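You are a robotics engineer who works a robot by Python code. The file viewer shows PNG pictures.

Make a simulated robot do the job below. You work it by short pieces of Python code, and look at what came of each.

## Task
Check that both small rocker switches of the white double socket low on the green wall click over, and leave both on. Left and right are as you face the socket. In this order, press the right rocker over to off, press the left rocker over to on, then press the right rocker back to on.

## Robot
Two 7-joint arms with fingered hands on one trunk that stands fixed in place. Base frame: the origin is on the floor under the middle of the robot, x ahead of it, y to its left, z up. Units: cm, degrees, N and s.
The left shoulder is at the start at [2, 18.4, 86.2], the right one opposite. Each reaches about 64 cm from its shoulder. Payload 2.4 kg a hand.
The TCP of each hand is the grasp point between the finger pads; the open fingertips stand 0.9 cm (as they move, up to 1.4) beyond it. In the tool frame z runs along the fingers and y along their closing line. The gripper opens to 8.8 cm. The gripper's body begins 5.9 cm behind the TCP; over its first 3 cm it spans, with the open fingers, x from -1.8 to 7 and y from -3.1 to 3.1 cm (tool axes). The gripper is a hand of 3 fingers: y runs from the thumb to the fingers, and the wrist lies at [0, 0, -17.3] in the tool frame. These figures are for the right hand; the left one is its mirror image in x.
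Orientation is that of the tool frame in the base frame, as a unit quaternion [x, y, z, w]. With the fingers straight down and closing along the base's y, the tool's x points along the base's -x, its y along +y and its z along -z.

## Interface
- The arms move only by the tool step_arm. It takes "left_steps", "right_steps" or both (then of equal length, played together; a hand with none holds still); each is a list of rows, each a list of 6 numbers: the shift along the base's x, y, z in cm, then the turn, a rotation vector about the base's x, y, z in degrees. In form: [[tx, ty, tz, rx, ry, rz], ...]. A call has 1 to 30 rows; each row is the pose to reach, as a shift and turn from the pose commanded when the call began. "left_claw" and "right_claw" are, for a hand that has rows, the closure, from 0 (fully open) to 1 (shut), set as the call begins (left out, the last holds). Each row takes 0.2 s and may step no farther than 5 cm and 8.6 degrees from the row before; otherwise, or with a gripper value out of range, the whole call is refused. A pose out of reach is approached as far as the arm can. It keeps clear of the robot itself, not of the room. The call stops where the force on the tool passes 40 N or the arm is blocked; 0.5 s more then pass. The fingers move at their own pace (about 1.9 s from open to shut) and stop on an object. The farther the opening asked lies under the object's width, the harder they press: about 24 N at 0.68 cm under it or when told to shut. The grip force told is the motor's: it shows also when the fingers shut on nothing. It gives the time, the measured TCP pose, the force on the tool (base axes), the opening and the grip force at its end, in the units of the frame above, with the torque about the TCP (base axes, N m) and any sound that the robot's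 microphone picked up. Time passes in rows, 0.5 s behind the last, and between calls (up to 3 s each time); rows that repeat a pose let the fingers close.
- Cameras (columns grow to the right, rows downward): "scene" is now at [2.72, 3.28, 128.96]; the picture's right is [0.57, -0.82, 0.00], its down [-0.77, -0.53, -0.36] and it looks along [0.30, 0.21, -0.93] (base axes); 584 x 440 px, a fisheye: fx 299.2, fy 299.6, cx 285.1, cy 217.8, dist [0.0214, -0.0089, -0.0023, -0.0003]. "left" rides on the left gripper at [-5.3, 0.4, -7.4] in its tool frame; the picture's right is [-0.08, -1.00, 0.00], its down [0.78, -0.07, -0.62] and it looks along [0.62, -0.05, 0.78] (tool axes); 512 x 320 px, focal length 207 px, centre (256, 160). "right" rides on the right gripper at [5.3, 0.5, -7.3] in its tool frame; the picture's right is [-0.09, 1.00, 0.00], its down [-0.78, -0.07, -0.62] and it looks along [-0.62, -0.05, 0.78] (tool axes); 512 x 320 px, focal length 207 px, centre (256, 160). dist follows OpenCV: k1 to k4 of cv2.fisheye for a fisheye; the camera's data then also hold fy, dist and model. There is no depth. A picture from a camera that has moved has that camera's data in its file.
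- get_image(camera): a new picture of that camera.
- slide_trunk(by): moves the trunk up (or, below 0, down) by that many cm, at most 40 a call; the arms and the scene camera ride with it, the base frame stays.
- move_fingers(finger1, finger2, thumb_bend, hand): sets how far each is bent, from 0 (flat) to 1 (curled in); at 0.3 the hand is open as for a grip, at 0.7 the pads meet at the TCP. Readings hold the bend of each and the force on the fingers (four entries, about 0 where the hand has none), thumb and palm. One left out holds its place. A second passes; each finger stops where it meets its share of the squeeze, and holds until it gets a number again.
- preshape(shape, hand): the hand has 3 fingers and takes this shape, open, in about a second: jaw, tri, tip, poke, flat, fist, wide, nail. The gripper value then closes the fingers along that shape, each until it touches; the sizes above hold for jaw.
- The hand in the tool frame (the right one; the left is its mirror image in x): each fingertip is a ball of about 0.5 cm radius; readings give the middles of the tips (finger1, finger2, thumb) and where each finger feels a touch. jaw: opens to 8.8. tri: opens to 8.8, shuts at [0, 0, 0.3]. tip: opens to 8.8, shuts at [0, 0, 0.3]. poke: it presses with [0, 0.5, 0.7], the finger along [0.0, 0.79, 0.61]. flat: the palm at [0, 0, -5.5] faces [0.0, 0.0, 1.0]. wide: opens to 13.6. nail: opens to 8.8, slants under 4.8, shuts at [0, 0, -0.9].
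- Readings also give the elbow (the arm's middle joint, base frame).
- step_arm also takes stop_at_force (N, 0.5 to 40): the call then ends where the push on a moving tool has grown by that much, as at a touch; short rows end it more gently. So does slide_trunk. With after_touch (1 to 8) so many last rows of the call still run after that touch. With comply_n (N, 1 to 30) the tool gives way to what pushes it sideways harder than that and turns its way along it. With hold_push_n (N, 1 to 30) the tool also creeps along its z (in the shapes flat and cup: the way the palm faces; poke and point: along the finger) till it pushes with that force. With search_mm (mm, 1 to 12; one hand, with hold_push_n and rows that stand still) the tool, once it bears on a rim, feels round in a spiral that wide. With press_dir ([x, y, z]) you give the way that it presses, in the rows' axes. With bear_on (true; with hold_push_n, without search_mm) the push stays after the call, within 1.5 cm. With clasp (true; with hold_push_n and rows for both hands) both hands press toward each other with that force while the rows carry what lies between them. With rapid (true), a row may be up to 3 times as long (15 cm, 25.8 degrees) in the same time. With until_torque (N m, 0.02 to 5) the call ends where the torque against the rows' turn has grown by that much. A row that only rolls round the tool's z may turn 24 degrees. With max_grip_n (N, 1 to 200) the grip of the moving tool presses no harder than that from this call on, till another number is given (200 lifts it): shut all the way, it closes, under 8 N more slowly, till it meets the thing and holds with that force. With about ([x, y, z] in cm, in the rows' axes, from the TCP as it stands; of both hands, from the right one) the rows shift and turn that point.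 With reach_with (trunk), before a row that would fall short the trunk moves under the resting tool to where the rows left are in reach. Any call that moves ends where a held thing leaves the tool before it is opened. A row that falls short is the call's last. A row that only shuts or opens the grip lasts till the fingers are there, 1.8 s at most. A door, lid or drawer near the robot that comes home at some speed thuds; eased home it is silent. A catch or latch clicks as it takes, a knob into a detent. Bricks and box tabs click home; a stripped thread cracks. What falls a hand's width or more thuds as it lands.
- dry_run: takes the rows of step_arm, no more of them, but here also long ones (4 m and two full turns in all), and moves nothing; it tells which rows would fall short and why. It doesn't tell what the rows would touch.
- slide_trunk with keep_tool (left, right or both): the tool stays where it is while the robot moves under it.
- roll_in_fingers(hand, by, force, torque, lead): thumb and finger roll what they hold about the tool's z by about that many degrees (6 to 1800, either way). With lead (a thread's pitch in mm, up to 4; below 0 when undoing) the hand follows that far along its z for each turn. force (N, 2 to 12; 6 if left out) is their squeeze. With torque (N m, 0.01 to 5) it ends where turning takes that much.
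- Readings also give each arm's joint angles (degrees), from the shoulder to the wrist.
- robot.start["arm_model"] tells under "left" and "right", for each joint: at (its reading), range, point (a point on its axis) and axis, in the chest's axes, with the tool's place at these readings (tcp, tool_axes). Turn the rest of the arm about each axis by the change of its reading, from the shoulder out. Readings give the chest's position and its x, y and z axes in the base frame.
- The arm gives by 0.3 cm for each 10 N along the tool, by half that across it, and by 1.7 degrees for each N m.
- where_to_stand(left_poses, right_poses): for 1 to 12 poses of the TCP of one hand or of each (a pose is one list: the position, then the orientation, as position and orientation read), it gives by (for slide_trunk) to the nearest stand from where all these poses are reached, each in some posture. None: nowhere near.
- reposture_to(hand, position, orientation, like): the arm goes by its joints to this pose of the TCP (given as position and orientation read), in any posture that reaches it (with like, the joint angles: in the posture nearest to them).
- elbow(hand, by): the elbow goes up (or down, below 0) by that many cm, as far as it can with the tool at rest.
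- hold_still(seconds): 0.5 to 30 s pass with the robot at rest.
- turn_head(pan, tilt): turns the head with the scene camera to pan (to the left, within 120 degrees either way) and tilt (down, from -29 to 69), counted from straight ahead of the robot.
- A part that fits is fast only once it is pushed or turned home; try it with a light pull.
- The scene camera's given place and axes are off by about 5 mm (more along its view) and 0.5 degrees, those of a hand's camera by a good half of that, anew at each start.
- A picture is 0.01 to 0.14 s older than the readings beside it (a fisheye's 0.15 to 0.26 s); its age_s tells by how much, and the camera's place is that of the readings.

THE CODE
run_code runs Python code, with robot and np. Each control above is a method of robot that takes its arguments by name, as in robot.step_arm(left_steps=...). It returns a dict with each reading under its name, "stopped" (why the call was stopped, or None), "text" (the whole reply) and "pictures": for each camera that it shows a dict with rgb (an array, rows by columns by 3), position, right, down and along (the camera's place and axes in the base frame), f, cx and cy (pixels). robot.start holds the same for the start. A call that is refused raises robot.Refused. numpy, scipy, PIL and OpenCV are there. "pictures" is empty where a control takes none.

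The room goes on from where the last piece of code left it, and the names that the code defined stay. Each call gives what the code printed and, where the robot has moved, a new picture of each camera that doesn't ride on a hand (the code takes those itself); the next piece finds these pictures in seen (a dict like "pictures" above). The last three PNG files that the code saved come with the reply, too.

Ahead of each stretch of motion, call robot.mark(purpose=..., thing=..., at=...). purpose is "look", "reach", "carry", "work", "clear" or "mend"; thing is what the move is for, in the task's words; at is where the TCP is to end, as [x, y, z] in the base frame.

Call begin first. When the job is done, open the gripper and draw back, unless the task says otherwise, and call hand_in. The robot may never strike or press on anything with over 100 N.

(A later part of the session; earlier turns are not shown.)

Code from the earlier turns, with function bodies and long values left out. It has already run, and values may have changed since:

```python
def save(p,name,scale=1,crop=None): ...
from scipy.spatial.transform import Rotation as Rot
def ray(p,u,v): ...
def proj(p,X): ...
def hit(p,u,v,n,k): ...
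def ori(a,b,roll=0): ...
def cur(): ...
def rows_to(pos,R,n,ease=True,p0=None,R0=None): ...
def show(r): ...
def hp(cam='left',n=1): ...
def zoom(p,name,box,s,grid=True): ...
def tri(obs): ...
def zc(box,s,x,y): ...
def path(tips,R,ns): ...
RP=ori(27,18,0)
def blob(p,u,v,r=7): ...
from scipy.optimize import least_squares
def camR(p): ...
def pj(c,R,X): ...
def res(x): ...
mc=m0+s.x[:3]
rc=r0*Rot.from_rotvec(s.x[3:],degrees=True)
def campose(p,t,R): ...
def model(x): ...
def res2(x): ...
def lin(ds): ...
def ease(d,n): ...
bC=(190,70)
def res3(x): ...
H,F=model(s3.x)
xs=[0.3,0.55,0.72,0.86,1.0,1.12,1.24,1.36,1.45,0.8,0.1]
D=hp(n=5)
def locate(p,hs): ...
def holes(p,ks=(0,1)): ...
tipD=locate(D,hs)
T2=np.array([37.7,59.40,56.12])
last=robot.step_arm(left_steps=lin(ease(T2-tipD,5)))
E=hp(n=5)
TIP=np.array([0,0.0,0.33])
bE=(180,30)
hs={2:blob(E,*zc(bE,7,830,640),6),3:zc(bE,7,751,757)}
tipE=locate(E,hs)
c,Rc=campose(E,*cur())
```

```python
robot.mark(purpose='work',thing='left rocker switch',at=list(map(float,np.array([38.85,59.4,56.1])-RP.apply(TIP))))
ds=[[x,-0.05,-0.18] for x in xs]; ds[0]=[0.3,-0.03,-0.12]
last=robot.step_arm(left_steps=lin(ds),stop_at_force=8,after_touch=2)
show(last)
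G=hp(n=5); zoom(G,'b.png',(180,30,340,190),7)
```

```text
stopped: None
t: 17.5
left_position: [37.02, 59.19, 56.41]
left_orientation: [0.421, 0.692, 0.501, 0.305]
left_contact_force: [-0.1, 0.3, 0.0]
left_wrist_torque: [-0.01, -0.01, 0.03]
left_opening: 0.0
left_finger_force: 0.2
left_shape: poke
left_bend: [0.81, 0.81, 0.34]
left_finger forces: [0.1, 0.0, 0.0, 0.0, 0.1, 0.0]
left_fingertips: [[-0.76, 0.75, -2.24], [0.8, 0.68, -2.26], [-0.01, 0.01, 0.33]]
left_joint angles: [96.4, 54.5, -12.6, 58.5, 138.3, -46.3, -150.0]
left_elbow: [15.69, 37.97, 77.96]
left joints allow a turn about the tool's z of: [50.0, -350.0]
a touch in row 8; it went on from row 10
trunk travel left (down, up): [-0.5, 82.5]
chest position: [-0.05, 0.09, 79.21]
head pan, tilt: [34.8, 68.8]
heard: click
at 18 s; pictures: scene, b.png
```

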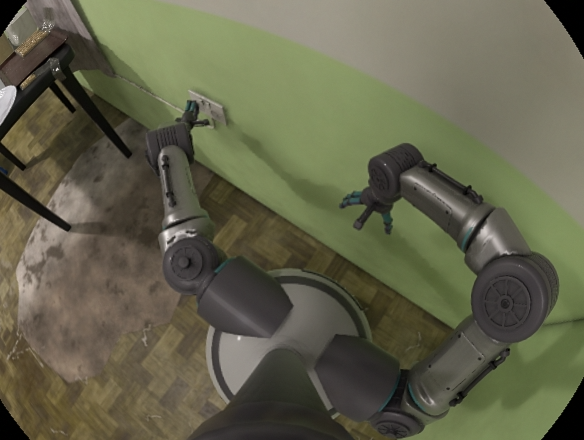

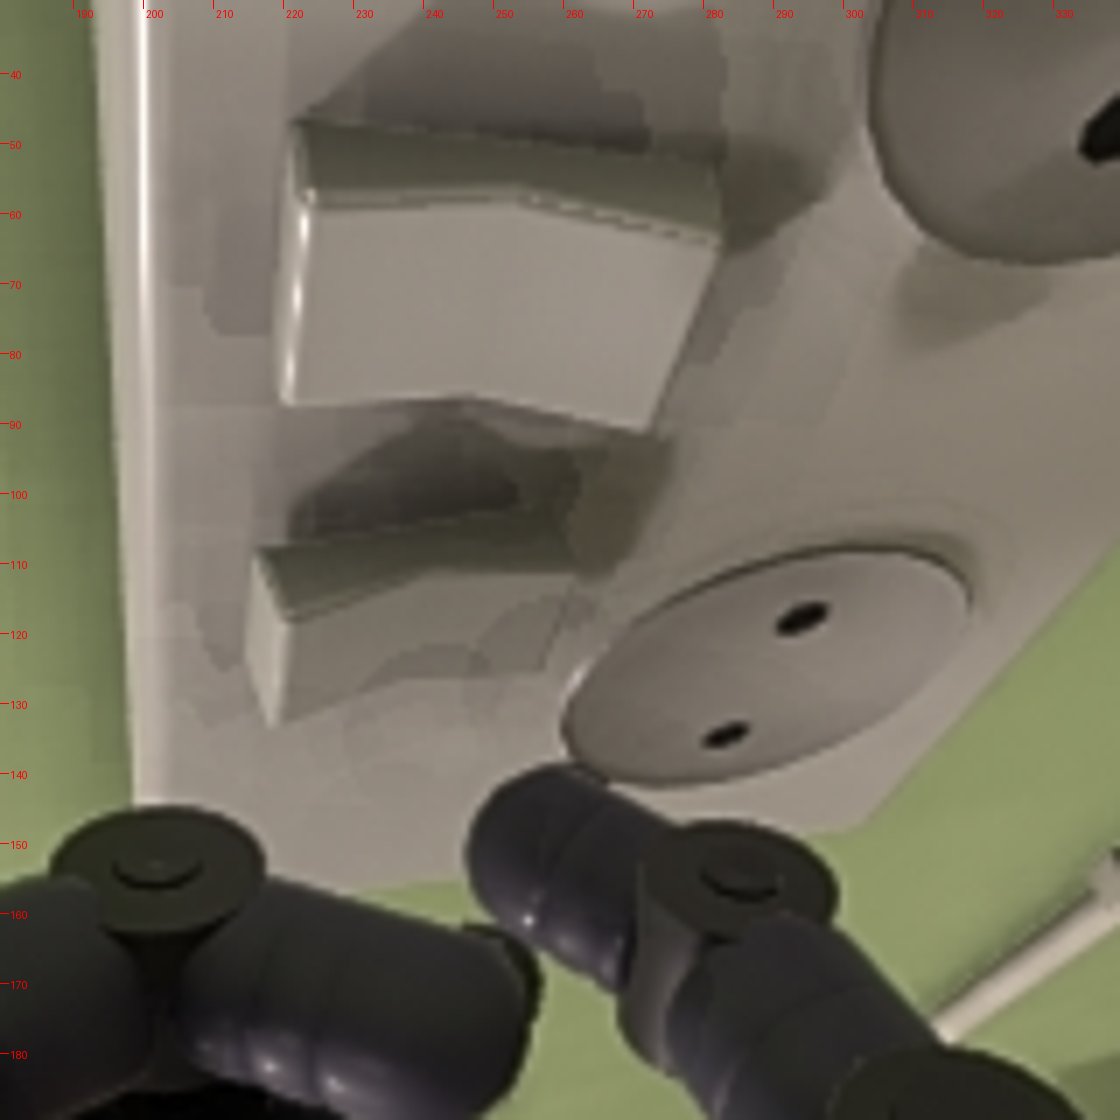

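```python
hs={2:blob(G,*zc(bE,7,802,618),6),3:zc(bE,7,726,735)}; hs.update(holes(G,(1,)))
tipG=locate(G,hs); print(tipG, cur()[0]+cur()[1].apply(TIP))
T3=np.array([37.7,56.48,56.08])
robot.mark(purpose='reach',thing='right rocker switch',at=list(map(float,T3-RP.apply(TIP))))
last=robot.step_arm(left_steps=lin(ease(T3-tipG,5)))
show(last)
I=hp(n=5); zoom(I,'b.png',(180,50,340,210),7)
tipI=locate(I,holes(I)); print(tipI, cur()[0]+cur()[1].apply(TIP))
```

```text
hole 1 [340.5  45.3] [339.8  47.5]
 resid [ 0.4 -0.4  0.5 -0.  -0.4  0.1  1.  -0.2 -0.6  0.6  0.6 -0.3]
[37.37275061 59.29739893 56.2094302 ] [37.29847098 59.33405055 56.30702742]
stopped: None
t: 19.0
left_position: [37.31, 56.41, 56.08]
left_orientation: [0.421, 0.692, 0.501, 0.305]
left_contact_force: [-0.1, -0.4, -0.8]
left_wrist_torque: [0.01, 0.01, 0.01]
left_opening: 0.0
left_finger_force: 0.0
left_shape: poke
left_bend: [0.81, 0.81, 0.35]
left_finger forces: [0.0, 0.0, 0.1, 0.1, 0.1, 0.0]
left_fingertips: [[-0.76, 0.75, -2.24], [0.8, 0.68, -2.26], [-0.01, 0.01, 0.33]]
left_joint angles: [102.8, 52.2, -14.7, 69.8, 144.5, -49.9, -159.3]
left_elbow: [16.51, 37.5, 79.82]
left joints allow a turn about the tool's z of: [40.0, -360.0]
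trunk travel left (down, up): [-0.5, 82.5]
chest position: [-0.05, 0.09, 79.21]
head pan, tilt: [34.8, 68.8]
 hole 0 [325.2  69.6] [326.9  70.1]
 hole 1 [305.9  99.7] [307.3  99.9]
 resid [-0.1 -0.2 -0.1  0.2  0.4  0.1  0.7  0.  -0.4 -0.2]
[37.63362701 56.52303228 56.04432269] [37.58847098 56.55405055 55.97702742]
at 19 s; pictures: scene, b.png
```

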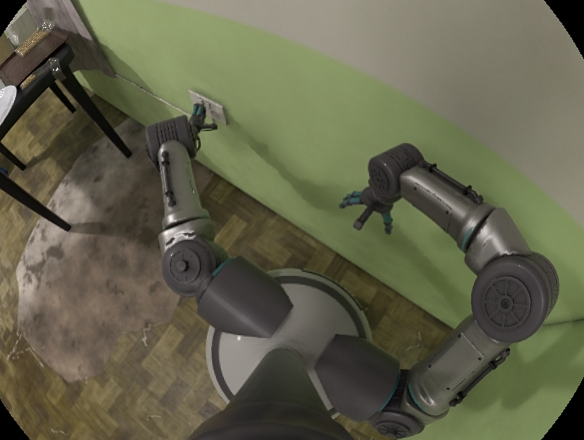

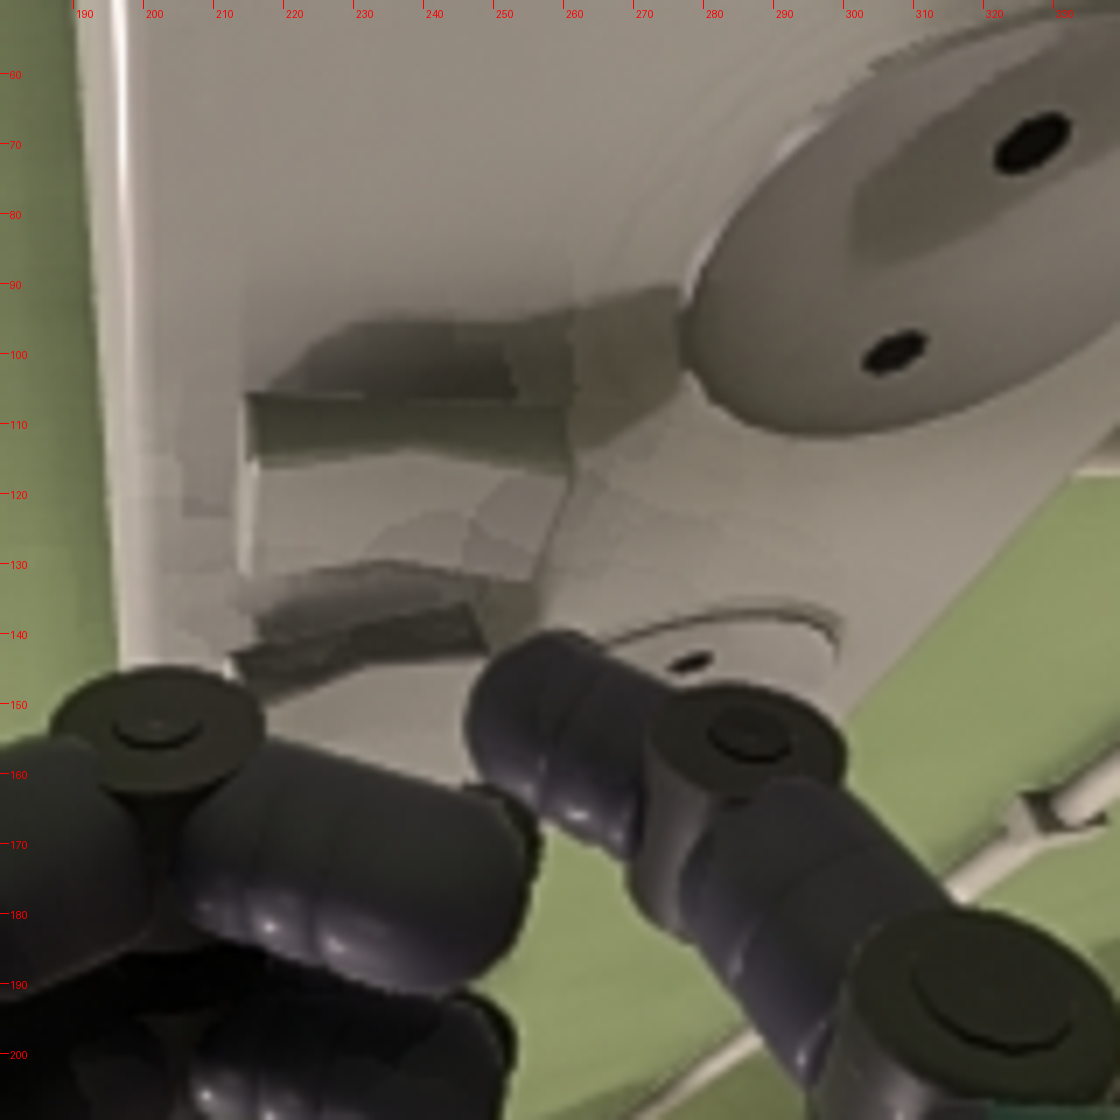

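```python
robot.mark(purpose='work',thing='right rocker switch',at=list(map(float,np.array([38.85,56.48,56.1])-RP.apply(TIP))))
ds=[[x+0.07,-0.03,0.07] for x in xs]
last=robot.step_arm(left_steps=lin(ds),stop_at_force=8,after_touch=2)
show(last)
J=hp(n=5); zoom(J,'b.png',(180,50,340,210),7)
```

```text
stopped: None
t: 22.0
left_position: [36.91, 56.34, 56.17]
left_orientation: [0.421, 0.692, 0.501, 0.304]
left_contact_force: [0.3, 1.0, 0.1]
left_wrist_torque: [0.01, 0.01, 0.01]
left_opening: 0.0
left_finger_force: 0.1
left_shape: poke
left_bend: [0.81, 0.81, 0.34]
left_finger forces: [0.1, 0.1, 0.1, 0.1, 0.1, 0.1]
left_fingertips: [[-0.76, 0.75, -2.24], [0.8, 0.68, -2.26], [-0.01, 0.01, 0.33]]
left_joint angles: [104.0, 52.5, -15.8, 71.2, 144.2, -50.6, -159.6]
left_elbow: [16.12, 37.94, 79.85]
left joints allow a turn about the tool's z of: [40.0, -360.0]
a touch in row 8; it went on from row 10
trunk travel left (down, up): [-0.5, 82.5]
chest position: [-0.05, 0.09, 79.21]
head pan, tilt: [34.8, 68.8]
heard: click
at 22 s; pictures: scene, b.png
```

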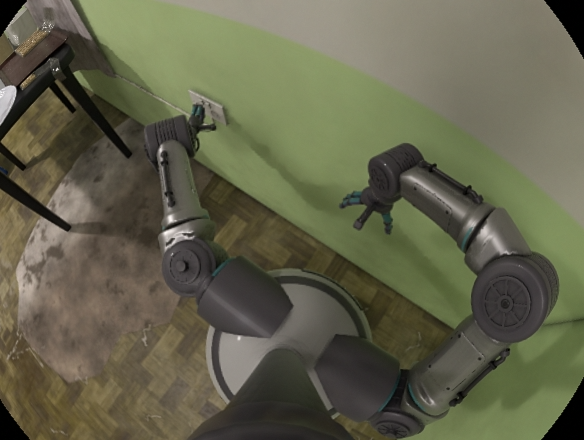

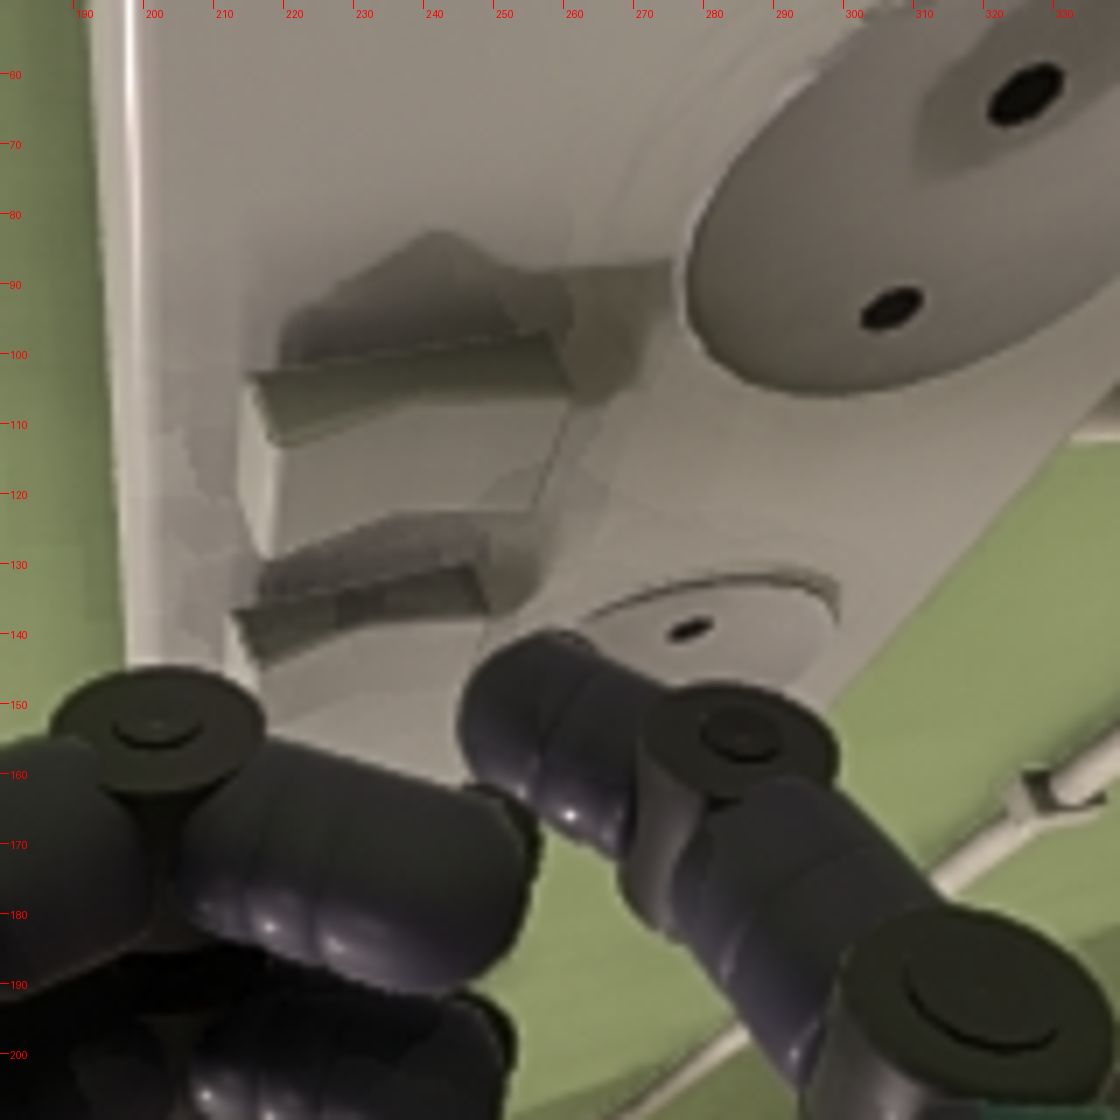

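```python
W=[26,50.5,60.5]
robot.mark(purpose='clear',thing='double socket',at=W)
p0,_=cur()
rows=lin(ease(np.array(W)-p0,7))
d=robot.dry_run(left_steps=rows)['text']; print(d)
if d.startswith('every row'):
    last=robot.step_arm(left_steps=rows); print(last['stopped'],last['left_position'],[l for l in last['text'].split('\n') if 'heard' in l])
    last=robot.preshape(shape='jaw',hand='left'); show(last)
    K=hp(n=5); save(K,'left.png',2); zoom(K,'b.png',(200,10,320,130),9)
```

```text
every row is in reach
left fingertips at the last pose, as now bent (base frame): [[24.7, 49.0, 61.9], [24.0, 50.4, 61.9], [26.3, 50.7, 60.5]]
None [26.09, 50.55, 60.57] []
stopped: None
t: 24.6
left_position: [26.12, 50.56, 60.55]
left_orientation: [0.422, 0.691, 0.501, 0.306]
left_contact_force: [1.0, 0.0, -0.1]
left_wrist_torque: [-0.03, -0.02, -0.01]
left_opening: 8.71
left_finger_force: 0.0
left_shape: jaw
left_bend: [0.31, 0.31, 0.29]
left_finger forces: [0.1, 0.1, 0.0, 0.1, 0.1, 0.0]
left_fingertips: [[-0.79, 4.8, 0.4], [0.81, 4.81, 0.47], [-0.01, -4.86, 0.38]]
left_joint angles: [129.8, 47.1, -47.4, 114.1, 142.4, -78.2, -166.4]
left_elbow: [14.53, 37.01, 87.17]
trunk travel left (down, up): [-0.5, 82.5]
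chest position: [0.06, 0.02, 78.98]
head pan, tilt: [34.8, 68.8]
at 25 s; pictures: scene, left.png, b.png
```

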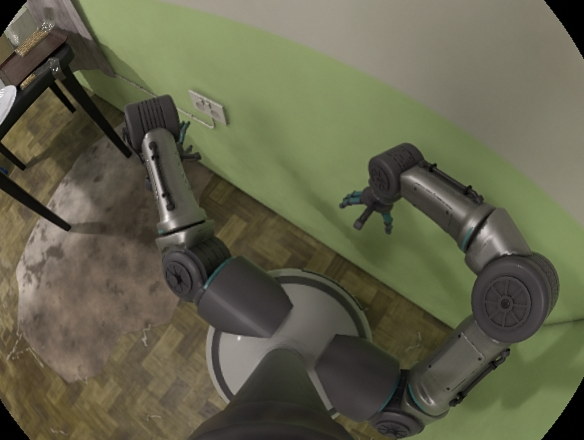

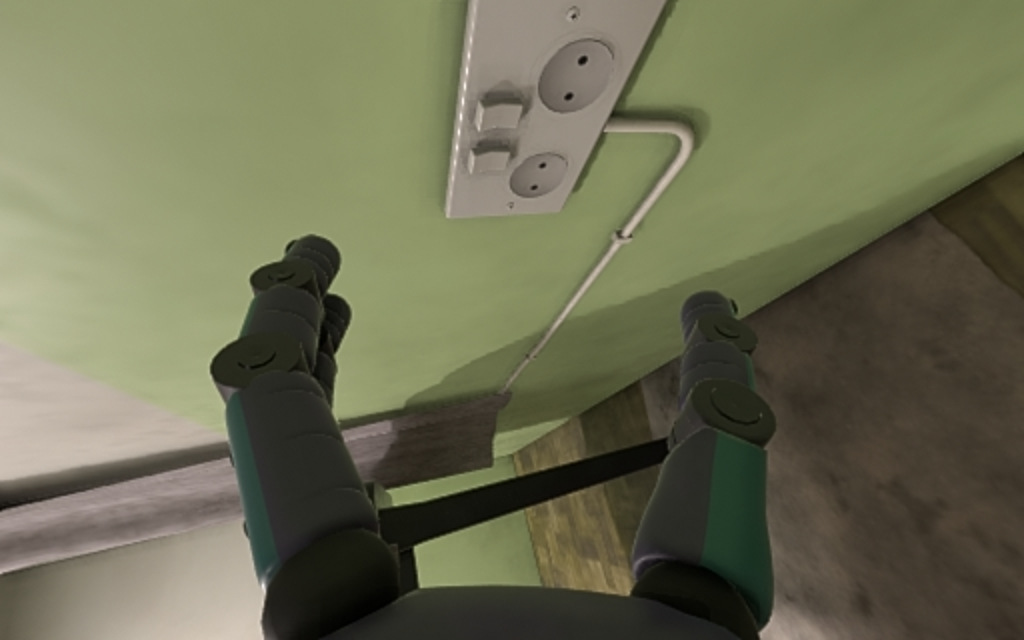

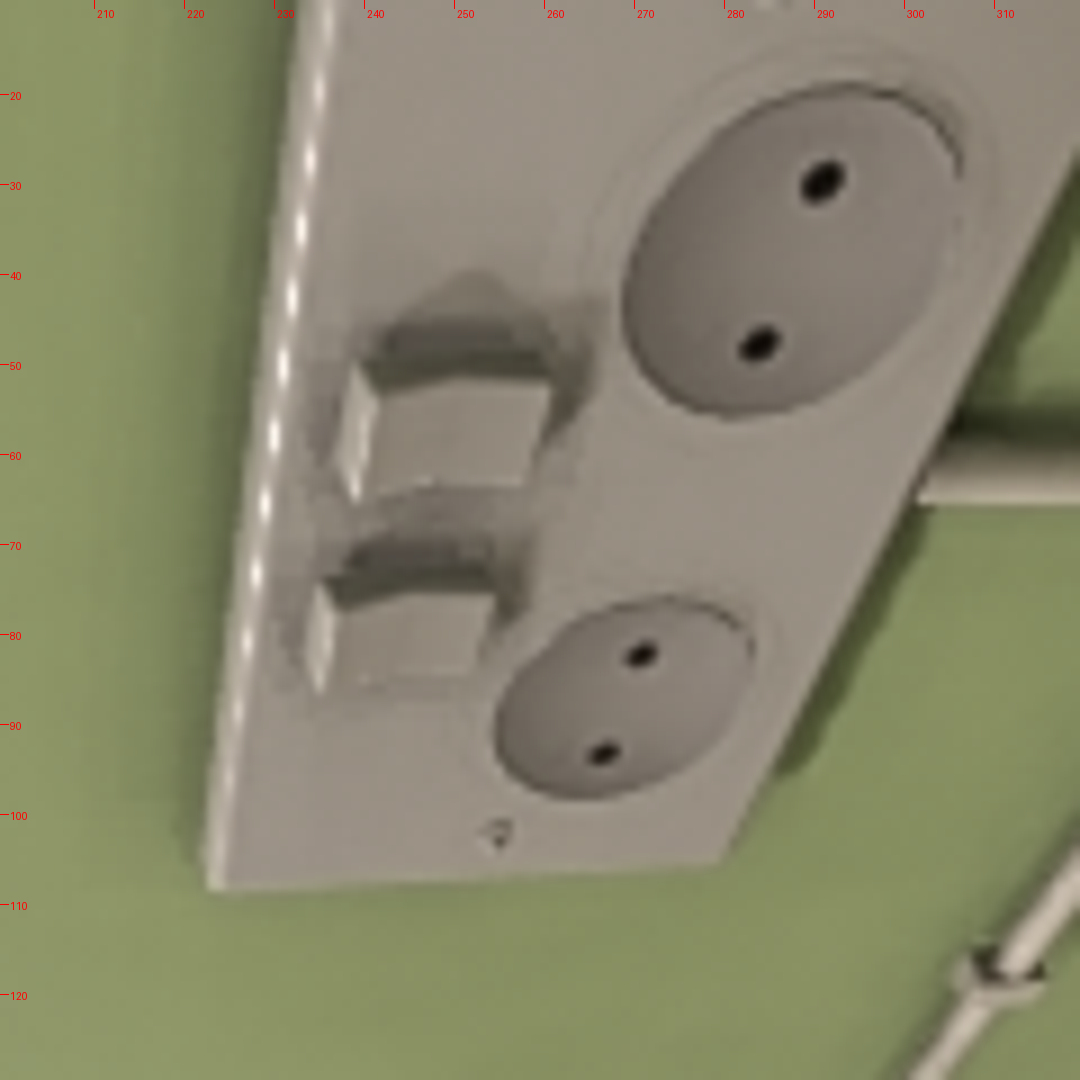

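Request:
hand_in()

```text
Handed in.
```

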